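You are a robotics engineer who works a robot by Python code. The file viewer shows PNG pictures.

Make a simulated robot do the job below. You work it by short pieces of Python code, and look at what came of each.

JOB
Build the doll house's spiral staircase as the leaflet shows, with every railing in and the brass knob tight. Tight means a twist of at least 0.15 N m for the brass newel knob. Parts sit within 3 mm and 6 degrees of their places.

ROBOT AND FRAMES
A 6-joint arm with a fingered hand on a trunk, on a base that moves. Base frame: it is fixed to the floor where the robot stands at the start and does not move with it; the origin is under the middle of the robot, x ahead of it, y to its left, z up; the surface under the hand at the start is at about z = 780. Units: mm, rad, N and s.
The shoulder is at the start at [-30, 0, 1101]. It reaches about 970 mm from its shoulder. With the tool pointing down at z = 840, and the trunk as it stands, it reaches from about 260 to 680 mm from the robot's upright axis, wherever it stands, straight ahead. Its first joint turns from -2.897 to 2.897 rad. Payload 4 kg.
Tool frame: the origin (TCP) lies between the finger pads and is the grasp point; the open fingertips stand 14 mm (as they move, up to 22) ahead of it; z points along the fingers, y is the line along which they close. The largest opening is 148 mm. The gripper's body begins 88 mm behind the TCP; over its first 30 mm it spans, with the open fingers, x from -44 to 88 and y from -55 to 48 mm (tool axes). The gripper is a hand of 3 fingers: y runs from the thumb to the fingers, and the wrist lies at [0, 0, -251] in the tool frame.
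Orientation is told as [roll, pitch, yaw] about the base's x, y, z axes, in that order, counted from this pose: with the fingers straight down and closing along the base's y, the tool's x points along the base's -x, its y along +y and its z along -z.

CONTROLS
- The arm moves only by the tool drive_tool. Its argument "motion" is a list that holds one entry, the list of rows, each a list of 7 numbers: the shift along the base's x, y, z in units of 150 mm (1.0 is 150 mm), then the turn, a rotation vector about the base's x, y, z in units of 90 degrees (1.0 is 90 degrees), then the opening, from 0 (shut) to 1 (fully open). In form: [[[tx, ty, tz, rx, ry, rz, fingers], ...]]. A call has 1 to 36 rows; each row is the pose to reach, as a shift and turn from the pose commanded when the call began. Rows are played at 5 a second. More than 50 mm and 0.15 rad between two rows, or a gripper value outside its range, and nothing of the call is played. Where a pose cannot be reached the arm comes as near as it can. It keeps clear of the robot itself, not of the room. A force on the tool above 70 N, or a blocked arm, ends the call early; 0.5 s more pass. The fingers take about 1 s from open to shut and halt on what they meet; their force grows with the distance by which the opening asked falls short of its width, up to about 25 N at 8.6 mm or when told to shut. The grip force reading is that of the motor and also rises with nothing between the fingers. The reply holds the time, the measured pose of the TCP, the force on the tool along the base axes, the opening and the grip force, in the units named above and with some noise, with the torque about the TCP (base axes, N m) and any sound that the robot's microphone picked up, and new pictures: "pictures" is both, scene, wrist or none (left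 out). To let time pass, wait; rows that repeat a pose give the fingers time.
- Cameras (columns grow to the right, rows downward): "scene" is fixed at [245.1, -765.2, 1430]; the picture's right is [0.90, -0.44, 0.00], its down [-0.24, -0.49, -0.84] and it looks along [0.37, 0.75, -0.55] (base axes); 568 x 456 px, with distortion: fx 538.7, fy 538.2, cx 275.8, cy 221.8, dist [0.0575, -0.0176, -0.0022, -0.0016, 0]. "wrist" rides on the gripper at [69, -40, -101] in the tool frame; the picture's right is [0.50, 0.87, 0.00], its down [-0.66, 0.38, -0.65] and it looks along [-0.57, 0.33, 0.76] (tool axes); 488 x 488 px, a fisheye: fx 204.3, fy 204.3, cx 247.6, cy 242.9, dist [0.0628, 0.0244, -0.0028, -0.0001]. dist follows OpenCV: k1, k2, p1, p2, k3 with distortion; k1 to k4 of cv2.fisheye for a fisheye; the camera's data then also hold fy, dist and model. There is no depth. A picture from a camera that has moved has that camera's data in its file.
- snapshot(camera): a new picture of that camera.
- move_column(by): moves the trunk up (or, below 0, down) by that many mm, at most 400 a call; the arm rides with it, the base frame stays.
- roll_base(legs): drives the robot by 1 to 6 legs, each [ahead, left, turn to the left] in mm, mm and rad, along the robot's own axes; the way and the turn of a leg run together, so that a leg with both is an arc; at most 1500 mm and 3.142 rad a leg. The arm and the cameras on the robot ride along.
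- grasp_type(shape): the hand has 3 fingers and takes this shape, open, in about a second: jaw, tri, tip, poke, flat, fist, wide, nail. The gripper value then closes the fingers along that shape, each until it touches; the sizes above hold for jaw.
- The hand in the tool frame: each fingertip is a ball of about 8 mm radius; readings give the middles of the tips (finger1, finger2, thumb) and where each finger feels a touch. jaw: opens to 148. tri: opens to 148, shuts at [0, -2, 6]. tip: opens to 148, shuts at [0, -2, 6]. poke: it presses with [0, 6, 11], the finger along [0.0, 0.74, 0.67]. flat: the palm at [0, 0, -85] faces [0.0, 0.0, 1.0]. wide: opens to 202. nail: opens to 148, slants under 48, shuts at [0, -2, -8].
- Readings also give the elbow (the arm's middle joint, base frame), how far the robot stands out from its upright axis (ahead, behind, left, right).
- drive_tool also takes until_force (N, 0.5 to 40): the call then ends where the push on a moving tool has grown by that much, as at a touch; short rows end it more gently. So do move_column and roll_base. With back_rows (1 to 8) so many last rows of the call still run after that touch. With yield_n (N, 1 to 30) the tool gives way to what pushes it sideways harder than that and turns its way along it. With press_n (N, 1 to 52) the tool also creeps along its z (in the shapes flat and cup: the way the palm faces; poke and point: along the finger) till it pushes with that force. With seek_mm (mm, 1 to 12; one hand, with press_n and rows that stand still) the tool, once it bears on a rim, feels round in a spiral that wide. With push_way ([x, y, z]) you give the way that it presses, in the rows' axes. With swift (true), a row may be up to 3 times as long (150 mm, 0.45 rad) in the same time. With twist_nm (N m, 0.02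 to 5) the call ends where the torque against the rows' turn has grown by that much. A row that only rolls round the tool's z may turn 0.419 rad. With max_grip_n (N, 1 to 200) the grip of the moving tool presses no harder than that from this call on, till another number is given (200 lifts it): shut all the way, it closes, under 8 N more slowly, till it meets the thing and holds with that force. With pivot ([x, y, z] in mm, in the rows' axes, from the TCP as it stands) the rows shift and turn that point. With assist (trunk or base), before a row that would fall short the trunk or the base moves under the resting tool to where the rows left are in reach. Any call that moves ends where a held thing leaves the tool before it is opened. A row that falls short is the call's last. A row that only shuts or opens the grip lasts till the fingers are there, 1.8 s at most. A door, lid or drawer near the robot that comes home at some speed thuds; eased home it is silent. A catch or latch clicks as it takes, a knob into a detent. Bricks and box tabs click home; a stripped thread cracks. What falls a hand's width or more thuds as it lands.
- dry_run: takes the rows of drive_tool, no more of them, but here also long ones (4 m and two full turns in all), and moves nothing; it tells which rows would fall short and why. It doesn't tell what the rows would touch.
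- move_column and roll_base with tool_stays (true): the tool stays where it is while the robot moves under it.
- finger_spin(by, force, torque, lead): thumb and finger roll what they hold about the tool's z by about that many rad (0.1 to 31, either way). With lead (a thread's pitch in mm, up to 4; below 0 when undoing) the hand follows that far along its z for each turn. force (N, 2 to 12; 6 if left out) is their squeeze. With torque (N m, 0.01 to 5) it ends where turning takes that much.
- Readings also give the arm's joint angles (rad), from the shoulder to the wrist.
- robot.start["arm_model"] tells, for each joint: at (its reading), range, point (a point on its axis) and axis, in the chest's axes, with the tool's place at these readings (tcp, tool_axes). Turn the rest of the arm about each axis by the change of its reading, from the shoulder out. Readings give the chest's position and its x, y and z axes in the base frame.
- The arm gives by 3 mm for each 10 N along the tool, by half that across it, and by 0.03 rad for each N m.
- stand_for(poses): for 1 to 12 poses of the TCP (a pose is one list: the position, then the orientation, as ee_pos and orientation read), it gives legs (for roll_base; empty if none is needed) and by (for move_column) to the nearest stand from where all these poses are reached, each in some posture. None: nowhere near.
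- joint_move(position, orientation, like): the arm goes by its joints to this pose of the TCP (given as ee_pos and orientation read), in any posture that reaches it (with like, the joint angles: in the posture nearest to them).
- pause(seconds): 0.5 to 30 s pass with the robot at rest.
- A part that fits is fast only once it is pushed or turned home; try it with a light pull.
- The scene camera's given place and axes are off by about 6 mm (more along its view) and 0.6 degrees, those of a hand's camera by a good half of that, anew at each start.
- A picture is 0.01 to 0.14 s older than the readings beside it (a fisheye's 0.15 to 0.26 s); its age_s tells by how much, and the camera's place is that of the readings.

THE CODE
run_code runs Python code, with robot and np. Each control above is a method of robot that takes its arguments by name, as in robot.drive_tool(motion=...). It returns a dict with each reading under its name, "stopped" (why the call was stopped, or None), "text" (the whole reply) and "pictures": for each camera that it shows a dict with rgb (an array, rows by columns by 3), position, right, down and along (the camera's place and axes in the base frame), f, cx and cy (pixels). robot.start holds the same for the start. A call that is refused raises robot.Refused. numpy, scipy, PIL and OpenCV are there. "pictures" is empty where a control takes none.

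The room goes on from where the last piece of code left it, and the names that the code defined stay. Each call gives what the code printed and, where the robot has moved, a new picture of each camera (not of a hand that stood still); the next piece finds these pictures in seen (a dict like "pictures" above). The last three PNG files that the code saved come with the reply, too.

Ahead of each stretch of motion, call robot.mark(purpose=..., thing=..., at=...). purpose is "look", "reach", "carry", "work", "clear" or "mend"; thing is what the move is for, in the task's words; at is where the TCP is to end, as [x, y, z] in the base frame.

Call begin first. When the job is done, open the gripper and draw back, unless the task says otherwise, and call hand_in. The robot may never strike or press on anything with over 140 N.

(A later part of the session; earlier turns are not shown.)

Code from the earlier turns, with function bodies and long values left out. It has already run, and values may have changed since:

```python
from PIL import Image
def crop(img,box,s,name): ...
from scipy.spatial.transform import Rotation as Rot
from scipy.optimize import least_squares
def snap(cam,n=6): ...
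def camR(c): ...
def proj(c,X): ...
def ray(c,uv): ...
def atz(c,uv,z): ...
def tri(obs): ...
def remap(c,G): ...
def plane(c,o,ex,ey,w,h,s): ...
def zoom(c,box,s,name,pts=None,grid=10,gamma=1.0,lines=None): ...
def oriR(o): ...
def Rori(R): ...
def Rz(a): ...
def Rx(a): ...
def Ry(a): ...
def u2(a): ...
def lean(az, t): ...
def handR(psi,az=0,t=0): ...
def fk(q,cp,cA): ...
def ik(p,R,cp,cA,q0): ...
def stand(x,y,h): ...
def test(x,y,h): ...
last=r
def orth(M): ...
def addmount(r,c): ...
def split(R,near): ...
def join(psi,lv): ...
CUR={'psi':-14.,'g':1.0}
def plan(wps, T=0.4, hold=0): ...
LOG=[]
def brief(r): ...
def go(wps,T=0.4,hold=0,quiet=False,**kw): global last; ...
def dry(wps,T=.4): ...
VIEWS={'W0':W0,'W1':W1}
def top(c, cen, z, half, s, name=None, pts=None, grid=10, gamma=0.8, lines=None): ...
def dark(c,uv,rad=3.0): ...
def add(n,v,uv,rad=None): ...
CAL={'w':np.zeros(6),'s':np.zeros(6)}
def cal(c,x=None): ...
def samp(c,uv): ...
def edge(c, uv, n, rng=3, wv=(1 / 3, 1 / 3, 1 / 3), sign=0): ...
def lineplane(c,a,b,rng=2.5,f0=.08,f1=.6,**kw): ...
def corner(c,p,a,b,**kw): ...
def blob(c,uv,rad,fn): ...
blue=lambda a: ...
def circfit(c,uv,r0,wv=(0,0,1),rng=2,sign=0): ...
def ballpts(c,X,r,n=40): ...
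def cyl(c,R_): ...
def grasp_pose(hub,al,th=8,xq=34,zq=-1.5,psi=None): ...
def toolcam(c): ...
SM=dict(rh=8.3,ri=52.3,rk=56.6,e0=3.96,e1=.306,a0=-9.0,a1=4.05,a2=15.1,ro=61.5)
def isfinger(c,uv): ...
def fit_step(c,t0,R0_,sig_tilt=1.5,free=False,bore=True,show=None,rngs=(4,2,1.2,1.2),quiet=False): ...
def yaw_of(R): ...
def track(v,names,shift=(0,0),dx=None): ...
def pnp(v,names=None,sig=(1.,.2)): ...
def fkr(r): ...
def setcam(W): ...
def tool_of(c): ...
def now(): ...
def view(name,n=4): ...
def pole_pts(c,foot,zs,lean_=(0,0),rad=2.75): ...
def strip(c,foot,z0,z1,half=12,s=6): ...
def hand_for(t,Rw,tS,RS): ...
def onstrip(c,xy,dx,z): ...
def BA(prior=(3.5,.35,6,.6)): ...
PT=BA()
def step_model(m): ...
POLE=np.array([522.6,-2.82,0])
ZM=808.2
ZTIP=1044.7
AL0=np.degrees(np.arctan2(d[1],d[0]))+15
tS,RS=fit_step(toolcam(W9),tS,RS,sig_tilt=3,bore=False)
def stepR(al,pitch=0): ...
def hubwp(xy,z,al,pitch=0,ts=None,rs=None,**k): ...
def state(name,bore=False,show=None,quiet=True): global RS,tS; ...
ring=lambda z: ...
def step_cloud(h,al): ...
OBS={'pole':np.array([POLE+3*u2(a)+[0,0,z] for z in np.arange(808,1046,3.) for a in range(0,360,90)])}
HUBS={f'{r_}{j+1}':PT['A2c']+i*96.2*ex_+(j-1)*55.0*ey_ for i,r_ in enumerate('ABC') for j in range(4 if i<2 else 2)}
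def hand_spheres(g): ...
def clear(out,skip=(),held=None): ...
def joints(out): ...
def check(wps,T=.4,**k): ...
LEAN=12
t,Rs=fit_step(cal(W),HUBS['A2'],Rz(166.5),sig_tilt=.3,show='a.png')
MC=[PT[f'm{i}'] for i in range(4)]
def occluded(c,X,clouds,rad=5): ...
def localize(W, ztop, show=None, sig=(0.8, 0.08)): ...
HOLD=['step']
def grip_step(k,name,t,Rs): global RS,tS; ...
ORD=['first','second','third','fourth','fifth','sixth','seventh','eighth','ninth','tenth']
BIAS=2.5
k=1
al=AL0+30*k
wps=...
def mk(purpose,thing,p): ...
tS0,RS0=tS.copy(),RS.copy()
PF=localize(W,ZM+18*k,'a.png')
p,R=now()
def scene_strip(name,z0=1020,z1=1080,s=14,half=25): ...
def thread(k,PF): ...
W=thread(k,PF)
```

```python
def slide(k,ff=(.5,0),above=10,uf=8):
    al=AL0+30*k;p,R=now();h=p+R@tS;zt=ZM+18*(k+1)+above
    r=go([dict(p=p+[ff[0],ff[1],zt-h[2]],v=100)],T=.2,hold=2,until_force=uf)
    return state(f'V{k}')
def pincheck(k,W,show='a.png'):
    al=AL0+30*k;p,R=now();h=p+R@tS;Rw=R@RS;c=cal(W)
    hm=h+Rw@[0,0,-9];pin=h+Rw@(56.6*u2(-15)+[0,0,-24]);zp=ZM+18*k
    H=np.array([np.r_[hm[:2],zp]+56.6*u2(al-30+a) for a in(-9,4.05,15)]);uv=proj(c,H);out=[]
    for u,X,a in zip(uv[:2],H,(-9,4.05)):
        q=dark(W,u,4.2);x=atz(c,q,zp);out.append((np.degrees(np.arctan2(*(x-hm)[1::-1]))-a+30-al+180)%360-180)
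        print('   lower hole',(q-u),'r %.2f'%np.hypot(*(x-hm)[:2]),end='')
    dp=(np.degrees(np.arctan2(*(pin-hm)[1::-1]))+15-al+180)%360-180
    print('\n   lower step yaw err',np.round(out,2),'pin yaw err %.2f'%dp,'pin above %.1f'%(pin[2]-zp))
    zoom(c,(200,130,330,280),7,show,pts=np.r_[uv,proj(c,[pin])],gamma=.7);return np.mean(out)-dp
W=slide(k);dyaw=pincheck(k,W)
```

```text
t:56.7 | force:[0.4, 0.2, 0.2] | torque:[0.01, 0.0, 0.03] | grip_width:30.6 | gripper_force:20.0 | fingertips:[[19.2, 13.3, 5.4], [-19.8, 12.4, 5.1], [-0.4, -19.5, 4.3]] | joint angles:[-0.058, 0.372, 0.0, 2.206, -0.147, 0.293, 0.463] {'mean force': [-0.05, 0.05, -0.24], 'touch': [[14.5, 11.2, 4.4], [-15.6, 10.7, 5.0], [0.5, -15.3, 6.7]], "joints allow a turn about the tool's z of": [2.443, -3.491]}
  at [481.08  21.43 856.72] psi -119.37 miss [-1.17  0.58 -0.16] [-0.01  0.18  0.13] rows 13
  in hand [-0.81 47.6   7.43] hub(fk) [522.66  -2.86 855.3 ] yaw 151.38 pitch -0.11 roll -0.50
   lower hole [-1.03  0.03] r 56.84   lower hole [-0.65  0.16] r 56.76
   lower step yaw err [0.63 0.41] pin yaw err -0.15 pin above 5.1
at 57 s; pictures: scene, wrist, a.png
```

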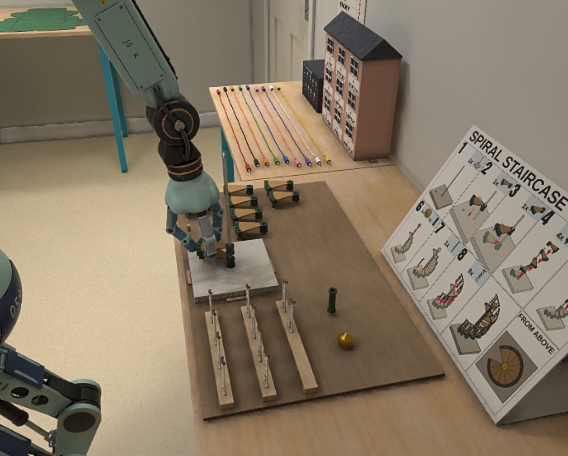

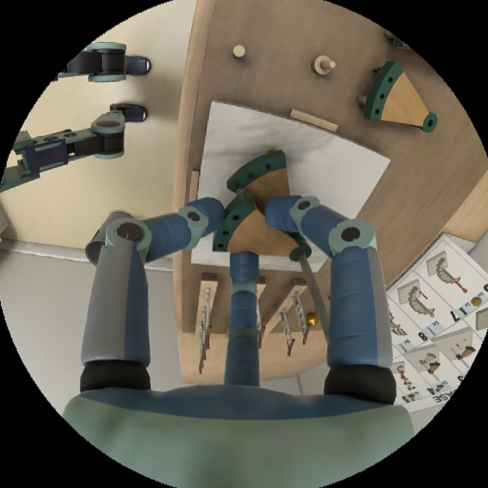

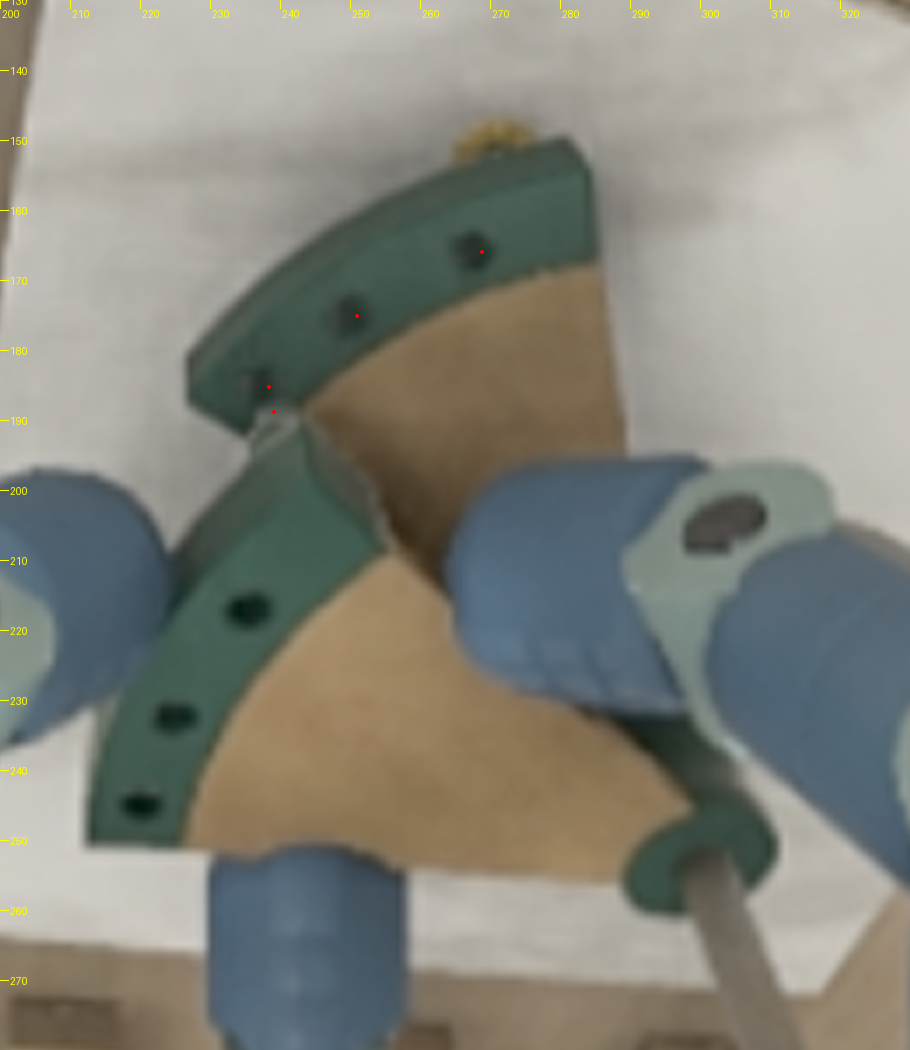

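```python
def seat(k,dyaw,over=3.0,uf=10):
    p,R=now();h=p+R@tS;Q=Rz(dyaw);p2=h+Q@(p-h);dz=ZM+18*(k+1)-h[2]
    mk('work',f'{ORD[k]} step of the staircase',p2+[0,0,dz])
    r=go([dict(p=p2+[0,0,-2.5],R=Q@R,t=.4),dict(p=p2+[0,0,dz-over],v=8)],T=.2,hold=2,until_force=uf)
    W=state(f'X{k}');return W
def scene_check(k,name='b.png'):
    S=snap('scene',8);c=cal(S);rg=lambda z:proj(c,[POLE+8.3*u2(a)+[0,0,z] for a in range(0,361,15)])
    u=proj(c,POLE+[0,0,ZM+18*k]);zoom(S,(u[0]-45,u[1]-35,u[0]+45,u[1]+35),12,name,gamma=.7,lines=[rg(ZM+18*(k+1))],pts=np.concatenate([proj(c,POLE+[0,0,ZM+18*(j+1)]+step_model(SM)[3][:3]@Rz(AL0+30*j).T) for j in range(k+1)]))
W=seat(k,dyaw*.9);zoom(W,(200,140,330,280),7,'a.png',gamma=.7);scene_check(k)
```

```text
t:59.5 | force:[-1.7, 1.1, 4.4] | torque:[0.0, -0.03, 0.02] | grip_width:30.6 | gripper_force:20.3 | fingertips:[[19.2, 13.3, 5.4], [-19.8, 12.4, 5.1], [0.8, -21.0, 4.7]] | joint angles:[-0.056, 0.405, 0.0, 2.204, -0.161, 0.258, 0.468] {'mean force': [-2.22, 0.64, 4.66], 'touch': [[15.0, 12.1, 5.2], [-15.0, 11.2, 4.7], [0.5, -14.2, 6.7]], "joints allow a turn about the tool's z of": [2.443, -3.491]}
  at [482.12  20.88 844.39] psi -118.92 miss [ 1.3  -0.12  1.76] [-0.05 -0.24 -0.14] rows 13
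  in hand [-0.62 47.26  5.86] hub(fk) [523.52  -2.68 844.69] yaw 151.77 pitch -1.05 roll -1.24
at 60 s; pictures: scene, wrist, a.png, b.png
```

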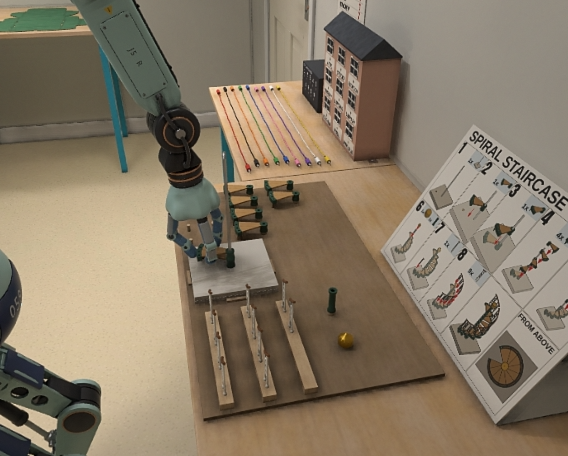

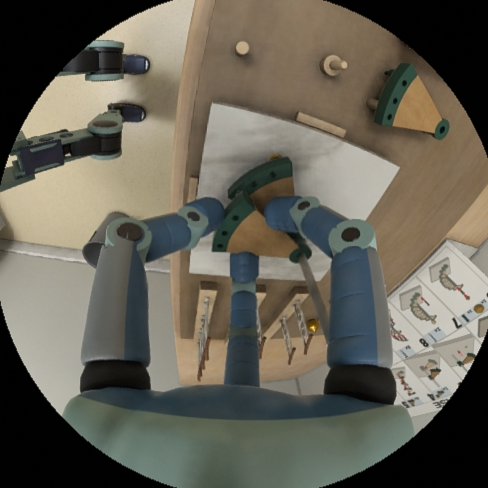

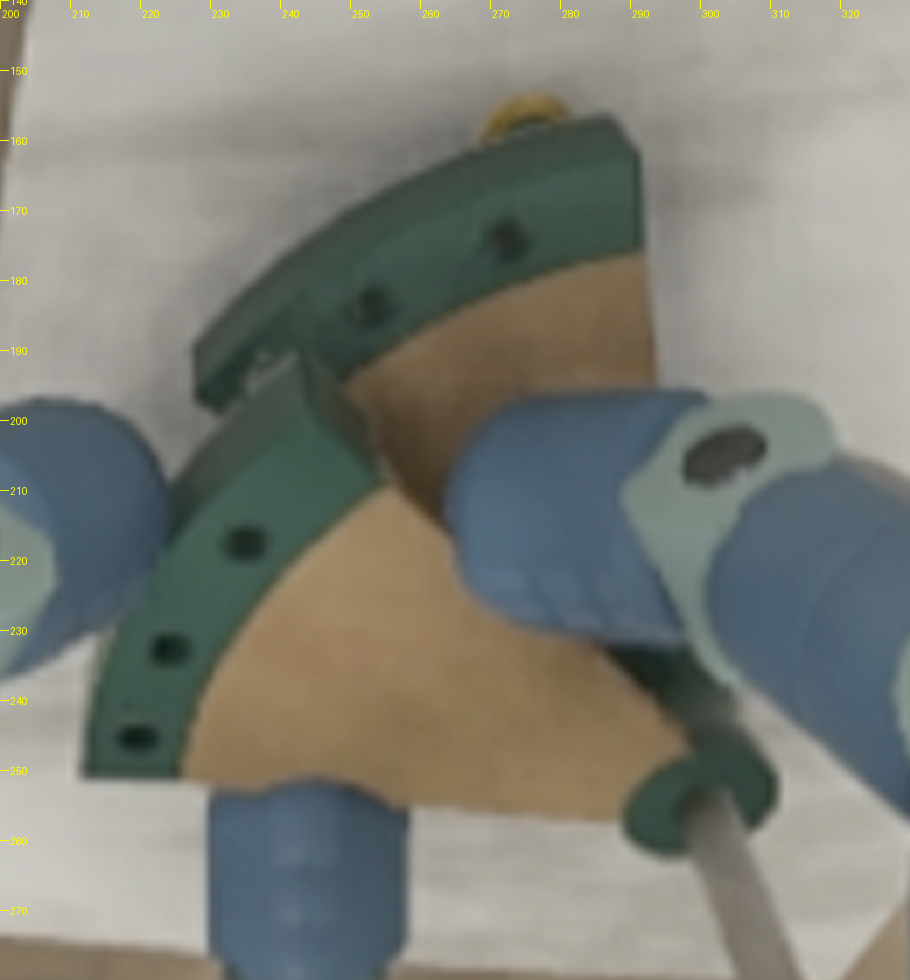

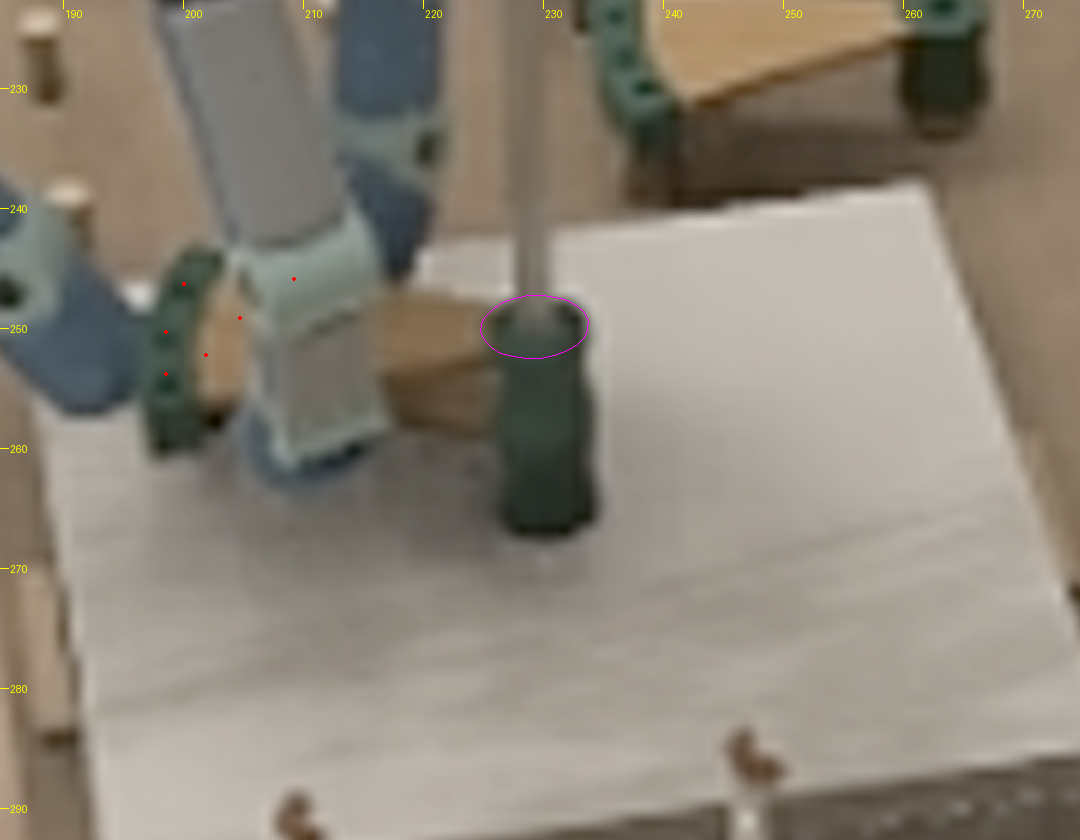

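```python
def release_step(k):
    al=AL0+30*k;p,R=now();OBS[f's{k}']=step_cloud(POLE+[0,0,ZM+18*(k+1)],al);CUR['g']=33/148;q=p+5*u2(al)+[0,0,26]
    mk('clear',f'{ORD[k]} step of the staircase',q);go([dict(g=46,t=.4),dict(p=q,v=70)],T=.2,quiet=True);HOLD[0]=None
def fetch_wps(name,via=()):
    pg,Rg=grasp_pose(HUBS[name],166.5,LEAN,34,-.5)
    return list(via)+[dict(p=pg+[-4,-8,44],R=Rg,psi=-104),dict(p=pg+[0,0,17],v=90)],pg
def fetch(k,name,via=()):
    wps,pg=fetch_wps(name,via);rows,out=plan(wps);cl=clear(out);print(cl,joints(out))
    if min([v[0] for v in cl.values()]+[99])<4: raise RuntimeError('close')
    mk('reach',f'{ORD[k]} step of the staircase',pg);go(wps,hold=1,quiet=True)
    W=view(f'P{k}');t,Rs=fit_step(cal(W),HUBS[name],Rz(166.5),sig_tilt=.3)
    if np.linalg.norm(t-HUBS[name])>3.5 or abs(yaw_of(Rs)-166.5)>2: raise RuntimeError('fit')
    grip_step(k,name,t,Rs);HOLD[0]='step'
def carry_wps(k,psi,az=95):
    al=AL0+30*k;p,R=now()
    return [dict(p=p+[0,0,30],v=70),hubwp(POLE+45*u2(az),ZTIP+26,al,BIAS,psi=psi),hubwp(POLE+[0,0,0],ZTIP+24.5,al,BIAS,v=110)]
def carry(k,wps):
    global tS0,RS0,PF
    rows,out=plan(wps);cl=clear(out,held=step_cloud(np.zeros(3),0)@RS.T+tS);print(len(rows),cl,joints(out))
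    if min([v[0] for v in cl.values()]+[99])<4: raise RuntimeError('close')
    mk('carry',f'{ORD[k]} step of the staircase',wps[-1]['p']);go(wps,hold=2)
    W=state(f'T{k}',bore=True);tS0,RS0=tS.copy(),RS.copy()
    PF=localize(W,ZM+18*k,'a.png');p,R=now();print('  hub bottom',p+R@(tS+RS@[0,0,-18]));scene_strip('b.png')
release_step(1);k=2;fetch(k,'A3');carry(k,carry_wps(k,-89))
```

```text
{'pole': (20.5, 0.0), 'A3': (9.7, 8.0), 'A4': (14.6, 8.0), 's1': (11.2, 1.1)} J5 -0.71..-0.16 J6min 0.29 J7 0.48..1.22 J4min 2.10 err 0.0 maxdq 0.14
step fit d [ 0.96  2.41 -1.99 -0.49  0.04  0.34] sd [0.11 0.16 0.18 0.27 0.17 0.12] n 49 rms 0.1 holes [ 0.02 -0.06 -0.02  0.03  0.07 -0.03 -0.06 -0.1 ] {}
t:67.2 | force:[-0.7, 0.6, 1.1] | torque:[-0.01, 0.03, 0.01] | grip_width:13.1 | gripper_force:13.6 | fingertips:[[5.4, 5.1, 1.3], [-4.1, 1.2, -0.3], [0.1, -12.1, 3.9]] | joint angles:[-0.569, 0.55, 0.0, 2.094, -0.799, 0.264, 1.302] {'mean force': [0.26, 0.0, 0.02], 'touch': [[6.2, 1.6, 0.1], [-2.2, 0.7, -1.0], [0.8, -8.9, 0.7]], "joints allow a turn about the tool's z of": [1.745, -4.363]}
  at [519.42 233.61 815.71] psi -102.96 miss [-0.63 -0.22 -0.2 ] [-0.01  0.05  0.01] rows 3
  in hand [ 8.63 44.13  0.77] hub(fk) [563.58 232.29 824.14] yaw 167.54 pitch 0.47 roll 1.38
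14 {'pole': (6.4, 12.1), 'A4': (7.4, 0.0)} J5 -0.78..0.13 J6min 0.27 J7 -0.43..1.28 J4min 2.04 err 0.0 maxdq 0.23
t:70.5 | force:[-0.8, 0.2, -1.0] | torque:[-0.02, 0.03, 0.03] | grip_width:11.9 | gripper_force:13.9 | fingertips:[[4.7, 4.2, 3.0], [-3.5, -0.3, 0.1], [0.1, -12.1, 3.9]] | joint angles:[0.093, -0.031, 0.0, 2.042, 0.131, 0.826, -0.426] {'mean force': [0.45, -0.39, -0.34], 'touch': [[4.7, 0.0, 3.2], [-19.7, 7.9, -17.7], [0.3, -10.6, -0.4]], "joints allow a turn about the tool's z of": [3.316, -2.443]}
  at [ 479.85  -11.09 1060.88] psi -89.49 miss [ 0.33  0.81 -1.23] [ 0.   -0.08 -0.2 ] rows 16
  in hand [ 11.33  41.69 -13.9 ] hub(fk) [ 518.35    0.15 1082.1 ] yaw 171.89 pitch 2.49 roll 0.70
  pole in fk frame [ 522.43   -3.   1044.6 ] n 67 17 x [ 0.04  0.14 -0.03 -0.07 -0.08 -0.06]
  hub bottom [ 517.55    0.05 1064.12]
at 71 s; pictures: scene, wrist, a.png, b.png
```

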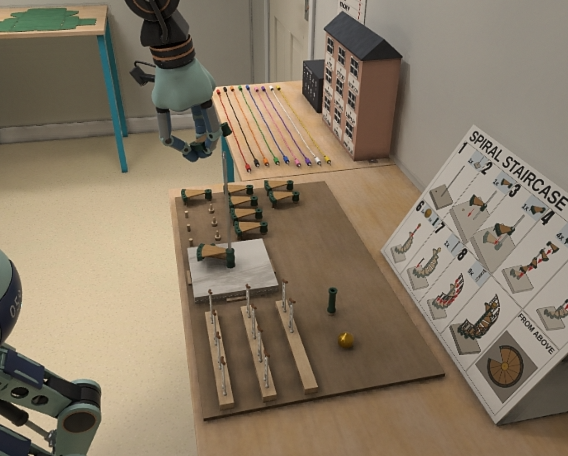

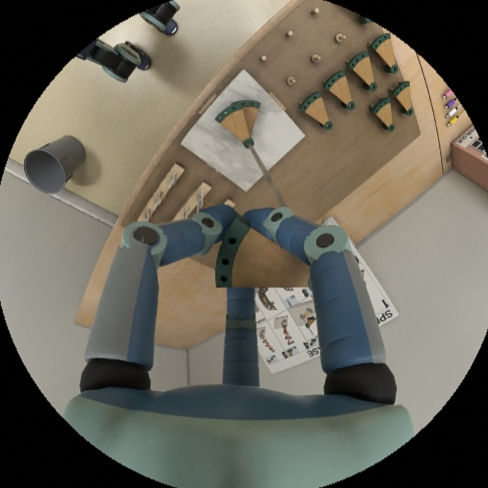

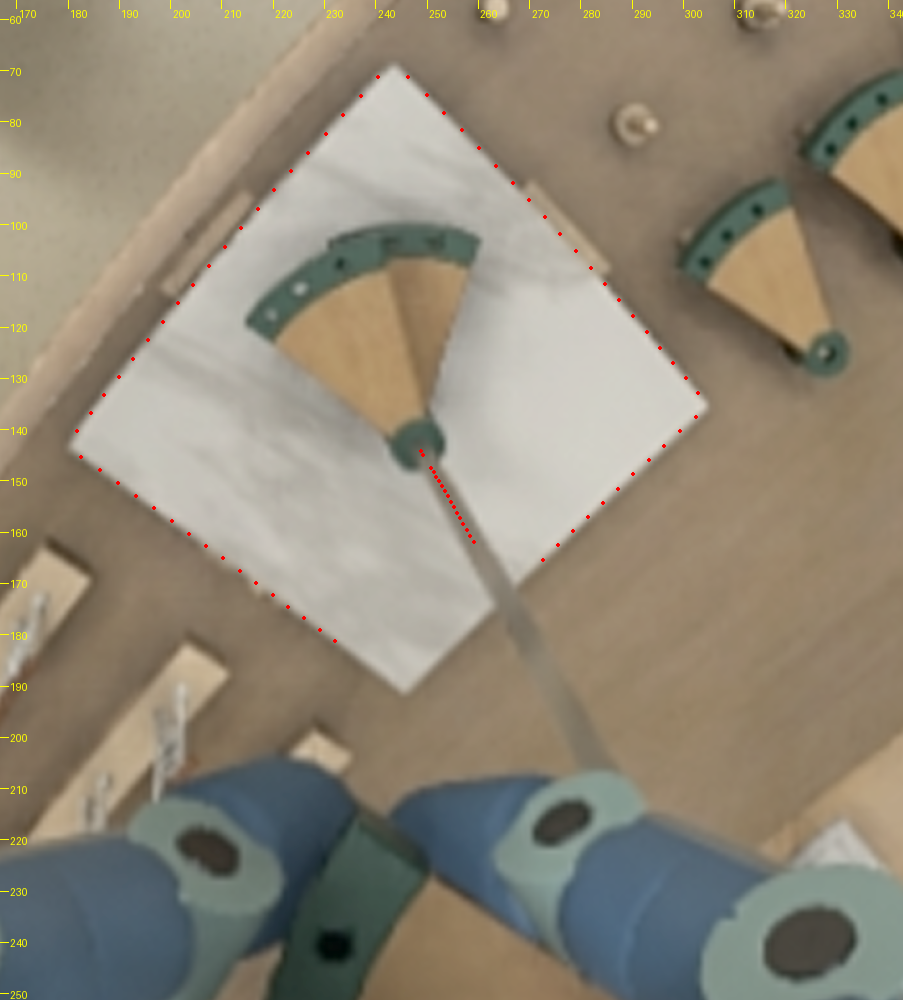

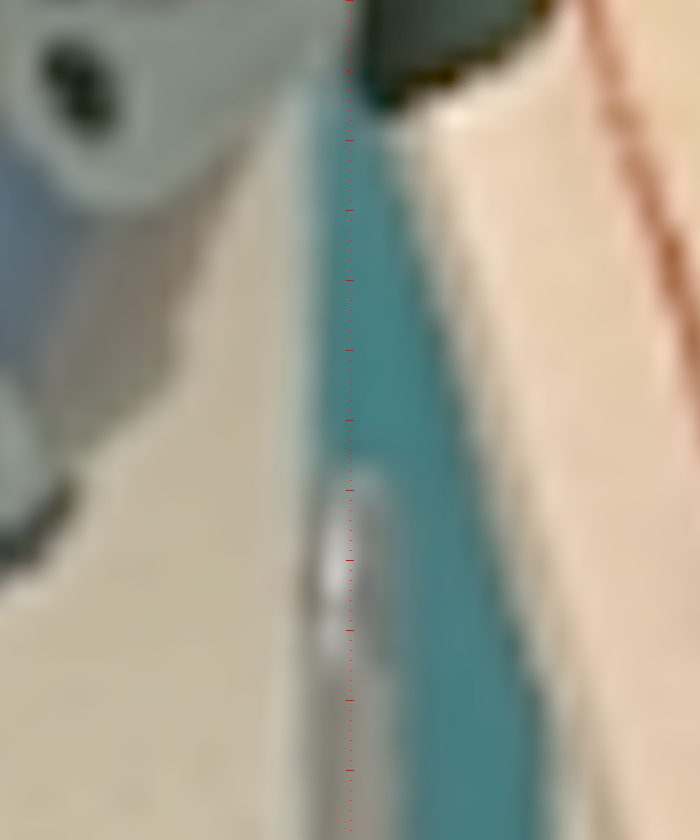

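```python
Wg=VIEWS['G2'];Wt=VIEWS['T2'];Wp=VIEWS['P2']
a=zoom(Wg,(170,180,370,330),5,None,gamma=.6);b=zoom(Wt,(170,180,370,330),5,None,gamma=.6);Image.fromarray(np.vstack([a,b])).save('a.png')
S=snap('scene',10);zoom(S,(150,85,250,175),12,'b.png',gamma=.6)
c=cal(Wp);p,R=tool_of(Wp);t,Rs=fit_step(c,HUBS['A3'],Rz(166.5),sig_tilt=.3,show='c.png');print(p,t,R.T@(t-p))
for v in('W4','W15'):
    W=VIEWS[v];n='A1c' if v=='W4' else 'A2c';t,_=fit_step(cal(W),PT[n],Rz(166.5),sig_tilt=.3,quiet=True);print(v,W['tp'],t)
print([(r['joint angles'],r['ee_pos'],r['chest position']) for r in LOG[-4:]])
```

```text
step fit d [ 0.96  2.41 -1.99 -0.49  0.04  0.34] sd [0.11 0.16 0.18 0.27 0.17 0.12] n 49 rms 0.1 holes [ 0.02 -0.06 -0.02  0.03  0.07 -0.03 -0.06 -0.1 ] {}
[519.55 232.75 832.88] [566.33 223.25 813.01] [ 1.75 42.63 29.21]
W4 [494.08 126.23 835.68] [540.67 115.25 815.75]
W15 [506.96 179.23 835.86] [553.22 169.33 815.07]
[([-0.574, 0.51, 0.0, 2.093, -0.705, 0.305, 1.215], [518.9, 232.2, 831.8], [37.7, 115.8, 1106.6]), ([-0.569, 0.55, 0.0, 2.093, -0.799, 0.264, 1.302], [518.6, 233.1, 814.2], [37.8, 115.9, 1106.6]), ([-0.569, 0.55, 0.0, 2.094, -0.799, 0.264, 1.302], [518.5, 233.1, 814.2], [37.7, 115.8, 1106.6]), ([0.093, -0.031, 0.0, 2.042, 0.131, 0.826, -0.426], [480.6, -11.6, 1060.7], [37.6, 115.9, 1106.6])]
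at 71 s; pictures: a.png, b.png, c.png
```

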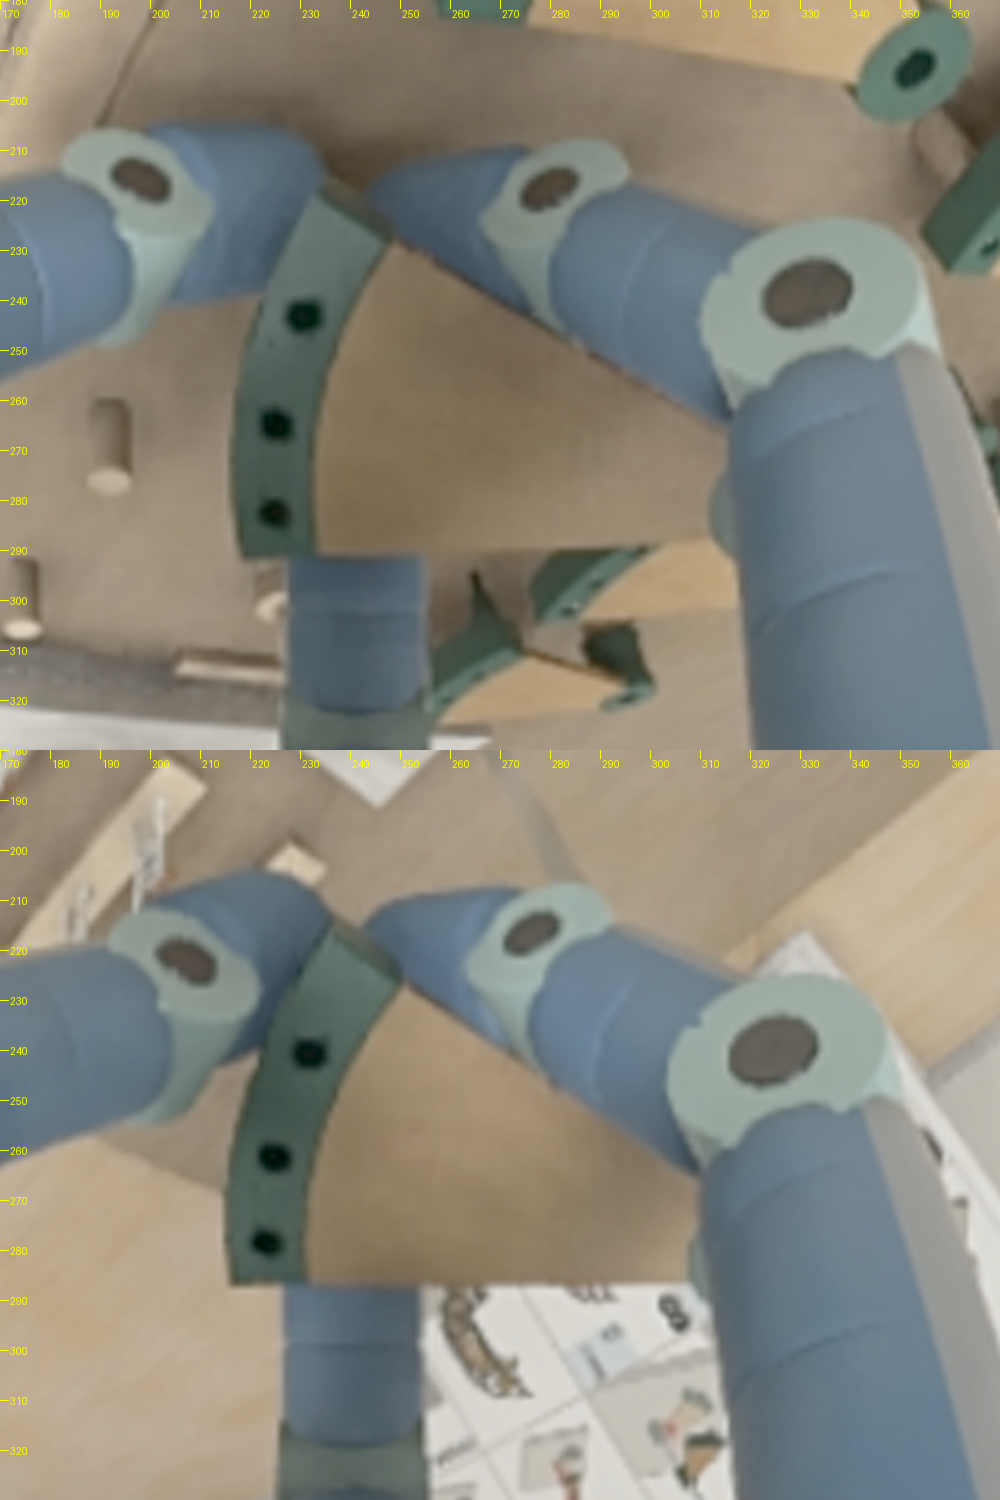

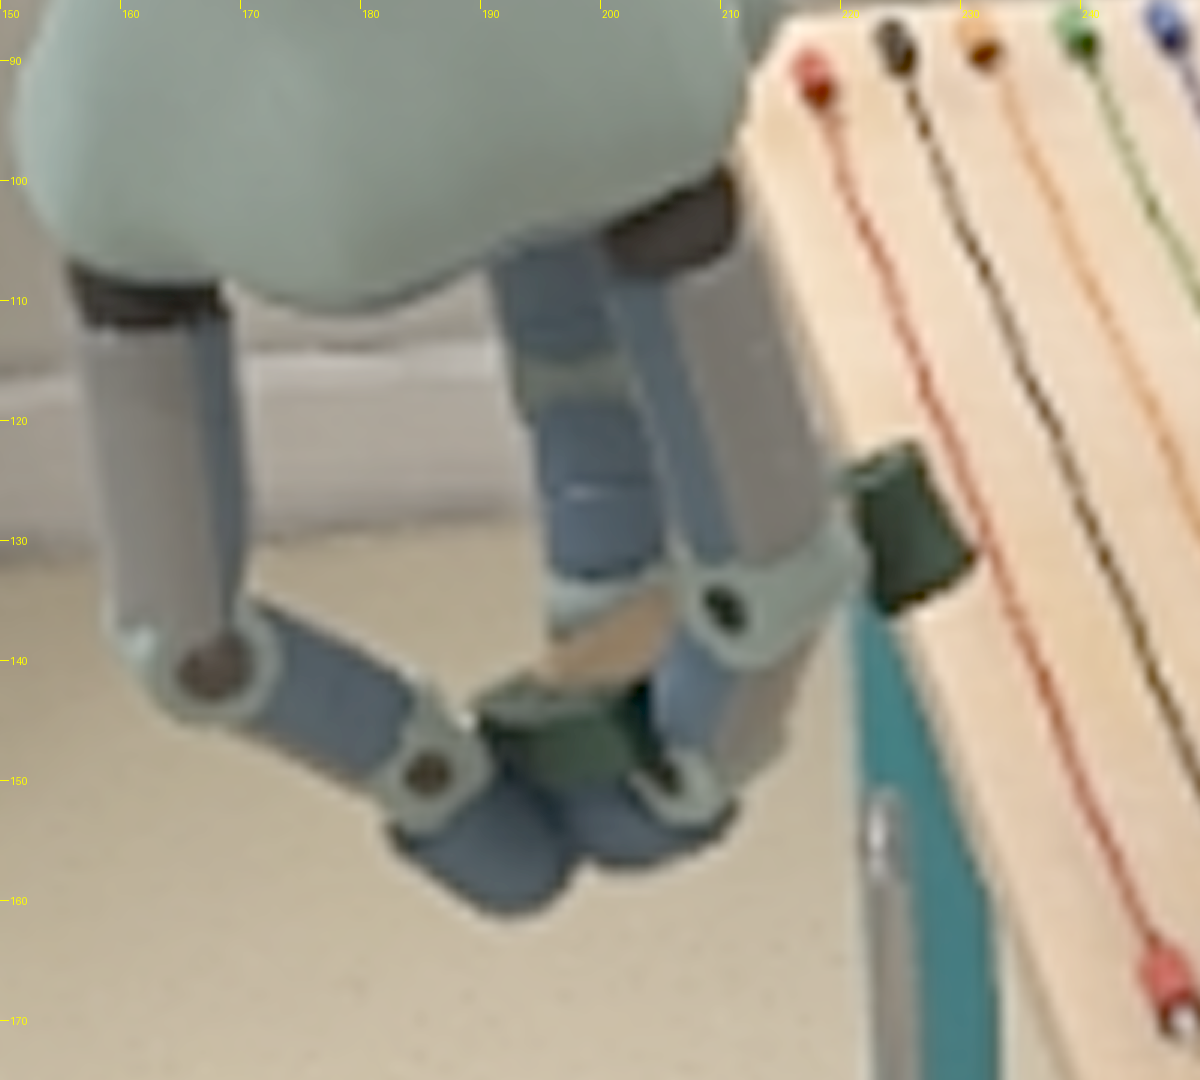

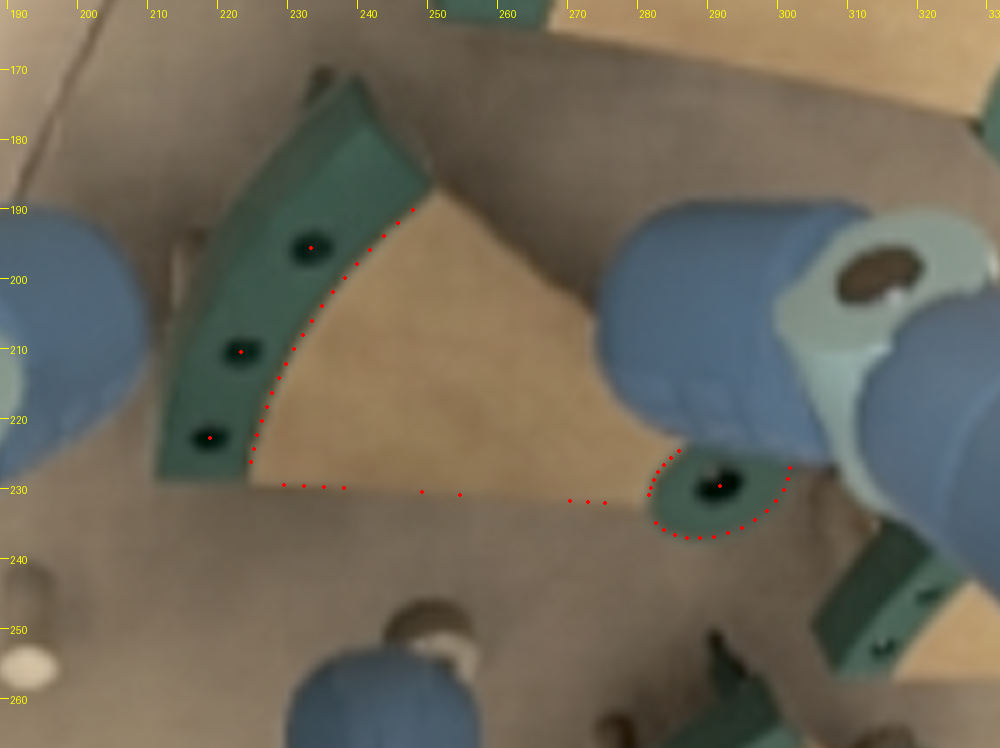

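```python
W=view('M0',8);kc=toolcam(W);H=step_model(SM)[3]
Pm=np.r_[H[:3],[52.05*u2(-21),52.05*u2(21),8.25*u2(0)]];U=np.array([(231.8,240.8),(225,261.7),(223.4,278.6),(250.3,226.3),(231.2,287),(307.7,283)])
Rb=VIEWS['G1']['tR'].T@Rz(166.5)
def f(x):
    R_=Rb@Rot.from_rotvec(x[3:]).as_matrix();return (proj(kc,x[:3]+Pm@R_.T)-U).ravel()*np.r_[1,1,1,1,1,1,.5,.5,.5,.5,1,.1]
s=least_squares(f,[5,45,-25,0,.5,0]);tS=s.x[:3];RS=Rb@Rot.from_rotvec(s.x[3:]).as_matrix();print(tS,s.fun)
tS,RS=fit_step(kc,tS,RS,sig_tilt=5,bore=False,show='a.png');p,R=now();Rw=R@RS
print(tS,'yaw %.2f pitch %.2f roll %.2f'%(yaw_of(Rw),np.degrees(np.arcsin(Rw[2,0])),np.degrees(np.arcsin(Rw[2,1]))))
print('tips in step frame',(np.array(last['fingertips'])-tS)@RS);print('touch in step frame',(np.array(last['touch'])-tS)@RS);print('tool axis in step frame',-RS[2])
c=cal(S);wp=lambda Q:proj(c,p+(tS+np.array(Q)@RS.T)@R.T)
zoom(S,(170,105,245,170),14,'b.png',gamma=.6,lines=[wp([8.3*u2(a)+[0,0,z] for a in range(0,361,15)]) for z in(0,-18)]+[wp([61.5*u2(a)+[0,0,z] for a in range(-20,21,5)]) for z in(0,-9)]+[wp([56.6*u2(-15)+[0,0,z] for z in(-9,-24)])])
S2=S;zoom(S,(180,195,235,250),18,'c.png',gamma=.7,pts=proj(c,[np.r_[HUBS[n][:2],z] for n in('A1','A2','A3') for z in(788,797,808)]+[np.r_[(HUBS[n]+56.6*u2(166.5+9))[:2],z] for n in('A1','A2','A3') for z in(788,806)]))
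```

```text
[  7.64  48.95 -23.22] [ 0.05 -0.18 -0.14 -0.19 -0.07  0.08 -0.    0.55  0.26  0.11  0.03 -0.5 ]
step fit d [ 0.55 -0.43 -1.73 -1.24  1.58 -0.14] sd [0.2  0.1  0.25 0.62 0.44 0.14] n 28 rms 0.34 holes [ 0.07 -0.01 -0.02  0.03  0.05  0.05  0.   -0.  ] {}
[  8.19  48.52 -24.94] yaw 196.81 pitch -19.57 roll 20.70
tips in step frame [[ 47.6  -15.39 -15.94]
 [ 53.61  -7.77 -14.58]
 [ 64.46 -14.76 -14.12]]
touch in step frame [[ 51.62 -16.3  -15.09]
 [ 47.27  14.88  -4.94]
 [ 62.27 -13.15 -10.46]]
tool axis in step frame [-0.17  0.35  0.92]
at 71 s; pictures: a.png, b.png, c.png
```

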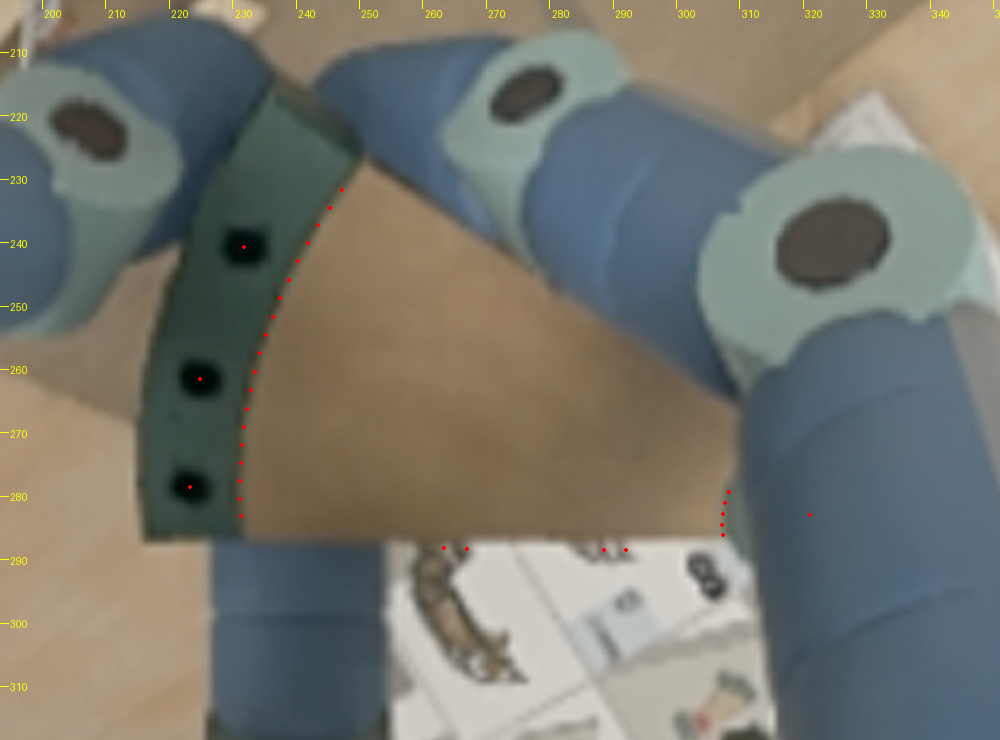

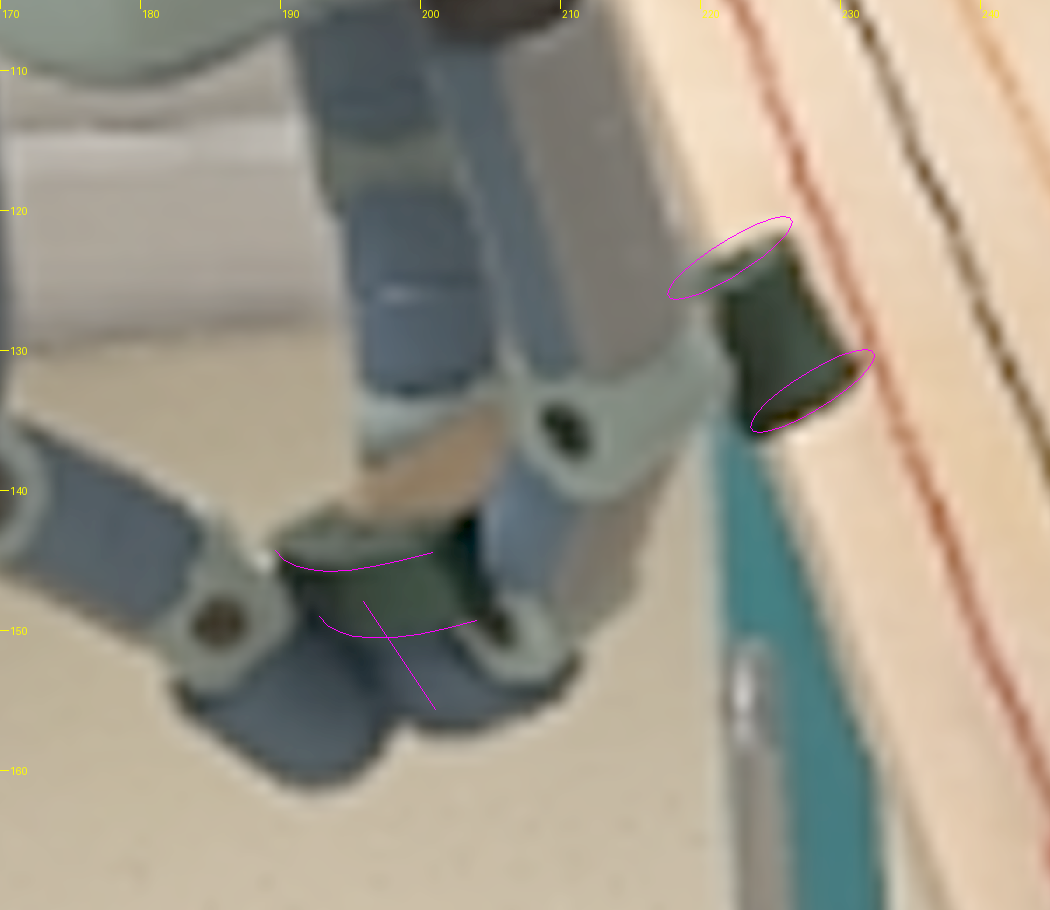

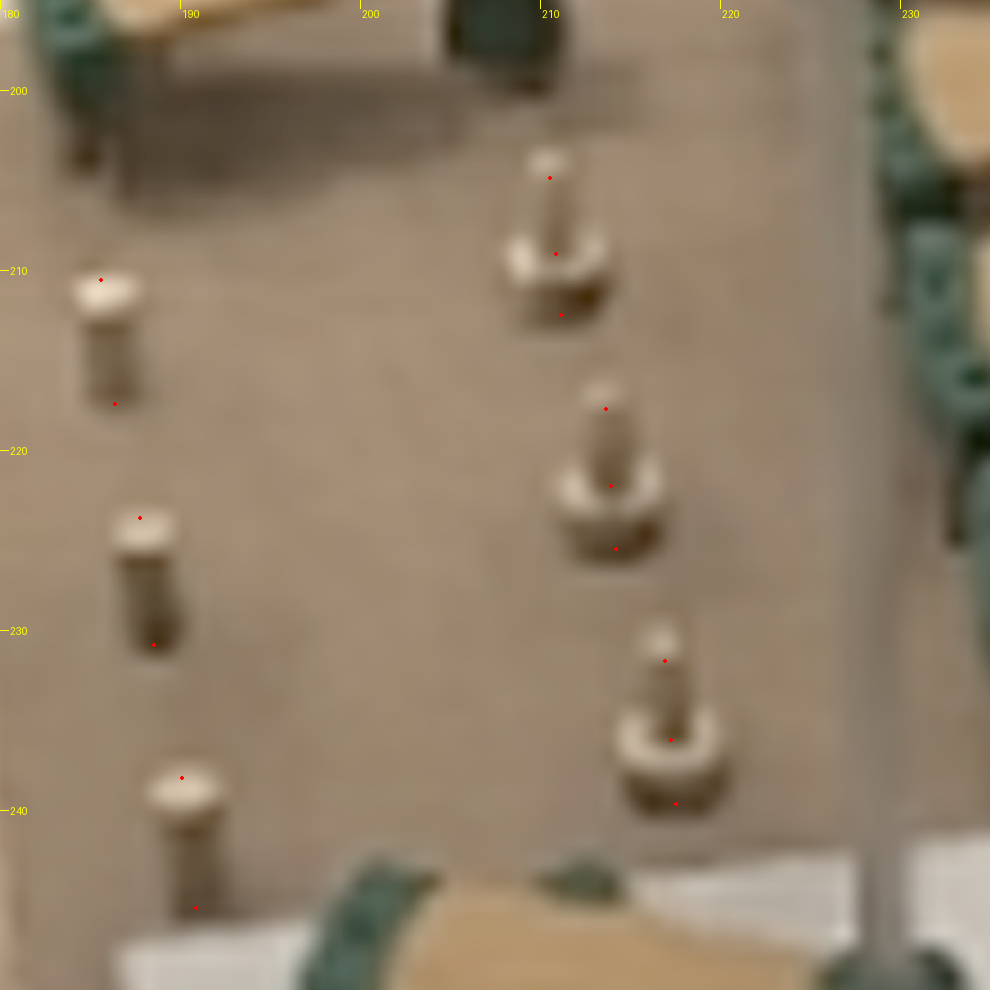

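```python
kc=toolcam(VIEWS['M0'])
def onfinger(uv,az,off):
    n=u2(az+90);r_=ray(kc,uv);X=kc['position']+r_*(off-kc['position']@n)/(r_@n);return np.array([X@u2(az),X[2]])
for nm,d,pp in[('open',(380,178),(395,229)),('38',(326,195),(373,229.7)),('31',(314.5,198.5),(362.5,231)),('23',(303,202.5),(351,232)),('6',(276.5,216),(324.7,240))]:
    print(nm,'f1',onfinger(d,30,-10),onfinger(pp,30,-10))
for nm,d,pp in[('38',(166,204.7),(105,229)),('31',(177,208.5),(113,231)),('21',(192,216),(127,232)),('12',(207,222.5),(146,237))]:
    print(nm,'th',onfinger(d,270,10),onfinger(pp,270,10))
# refit the pose with the far edge by hand and the hub in the scene picture
W=VIEWS['M0'];c=cal(S2);p,R=now()
ed=np.array([(u_,287.) for u_ in(236,246,262,276,290,303)]);o,_=edge(W,ed,np.tile([0,1.],(6,1)),2,(0,0,1),1);ed[:,1]+=o;print(ed[:,1])
hq=np.array([dark(W,u,5) for u in U[:3]]);Ps,Ns,K,H=step_model(SM)
arc=np.array([52.05*u2(a) for a in range(-16,19,4)]);ua=proj(kc,tS+arc@RS.T);na=proj(kc,tS+(arc*1.002)@RS.T)-ua;na/=np.linalg.norm(na,axis=1)[:,None];ua=ua+edge(W,ua,na,2,(1,0,0),-1)[0][:,None]*na
uh=proj(kc,tS+RS@[8.25,0,0])[None];nh=np.array([[-1.,0]]);uh=uh+edge(W,uh,nh,2,(1,0,0),1)[0][:,None]*nh
def f(x):
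    R_=RS@Rot.from_rotvec(x[3:]).as_matrix();t=x[:3];e=[]
    e+=list((proj(kc,t+H[:3]@R_.T)-hq).ravel()/.1)
    def loc(u):
        r_=ray(kc,u);n=R_[:,2];return R_.T@(kc['position']+r_*((t-kc['position'])@n)/(r_@n)-t)
    e+=[(loc(u)[1]-3.92-.304*loc(u)[0])/.2 for u in ed]+[(np.linalg.norm(loc(u))-52.05)/.15 for u in ua]+[(np.linalg.norm(loc(uh[0]))-8.25)/.1]
    e+=list((proj(c,p+R@(t+R_@[0,0,-18]))-[227.7,133.7])/.6);return np.array(e)
s=least_squares(f,np.r_[tS,0,0,0],loss='soft_l1');tS=s.x[:3];RS=RS@Rot.from_rotvec(s.x[3:]).as_matrix();print(tS,np.degrees(s.x[3:]),s.fun.round(1))
print('tips in step frame',(np.array(last['fingertips'])-tS)@RS,'tool axis',-RS[2])
tM,RM=tS.copy(),RS.copy()
W=VIEWS['W13'];top(cal(W),(520,125),806,(45,25),14,'a.png');top(cal(VIEWS['V1']),(520,125),811,(45,25),14,'b.png')
```

```text
open f1 [ 74.85 -20.3 ] [ 64.2  -49.67]
38 f1 [ 50.3  -15.67] [ 57.88 -46.13]
31 f1 [ 44.94 -14.47] [ 54.56 -44.78]
23 f1 [ 39.36 -13.61] [ 50.93 -43.09]
6 f1 [ 25.49 -14.86] [ 41.34 -41.76]
38 th [ 43.7  -18.98] [ 58.19 -46.09]
31 th [ 38.51 -18.25] [ 55.38 -45.46]
21 th [ 30.91 -18.86] [ 50.95 -43.27]
12 th [ 23.39 -18.76] [ 44.04 -41.89]
[288.11 288.48 287.38 287.14 287.12 286.66]
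[  8.05  48.8  -23.33] [-0.76 -2.52  0.01] [ 0.3 -0.6 -0.7  0.8  0.4  0.4  3.8  4.6  0.3 -0.4 -0.  -0.8 -0.1 -0.6  0.3 -0.3  0.3 -0.3  0.6 -0.9  0.4  0.   0.5  0.6]
tips in step frame [[ 46.88 -14.81 -16.62]
 [ 52.94  -7.22 -15.42]
 [ 63.8  -14.21 -15.54]] tool axis [-0.12  0.33  0.93]
at 71 s; pictures: a.png, b.png
```

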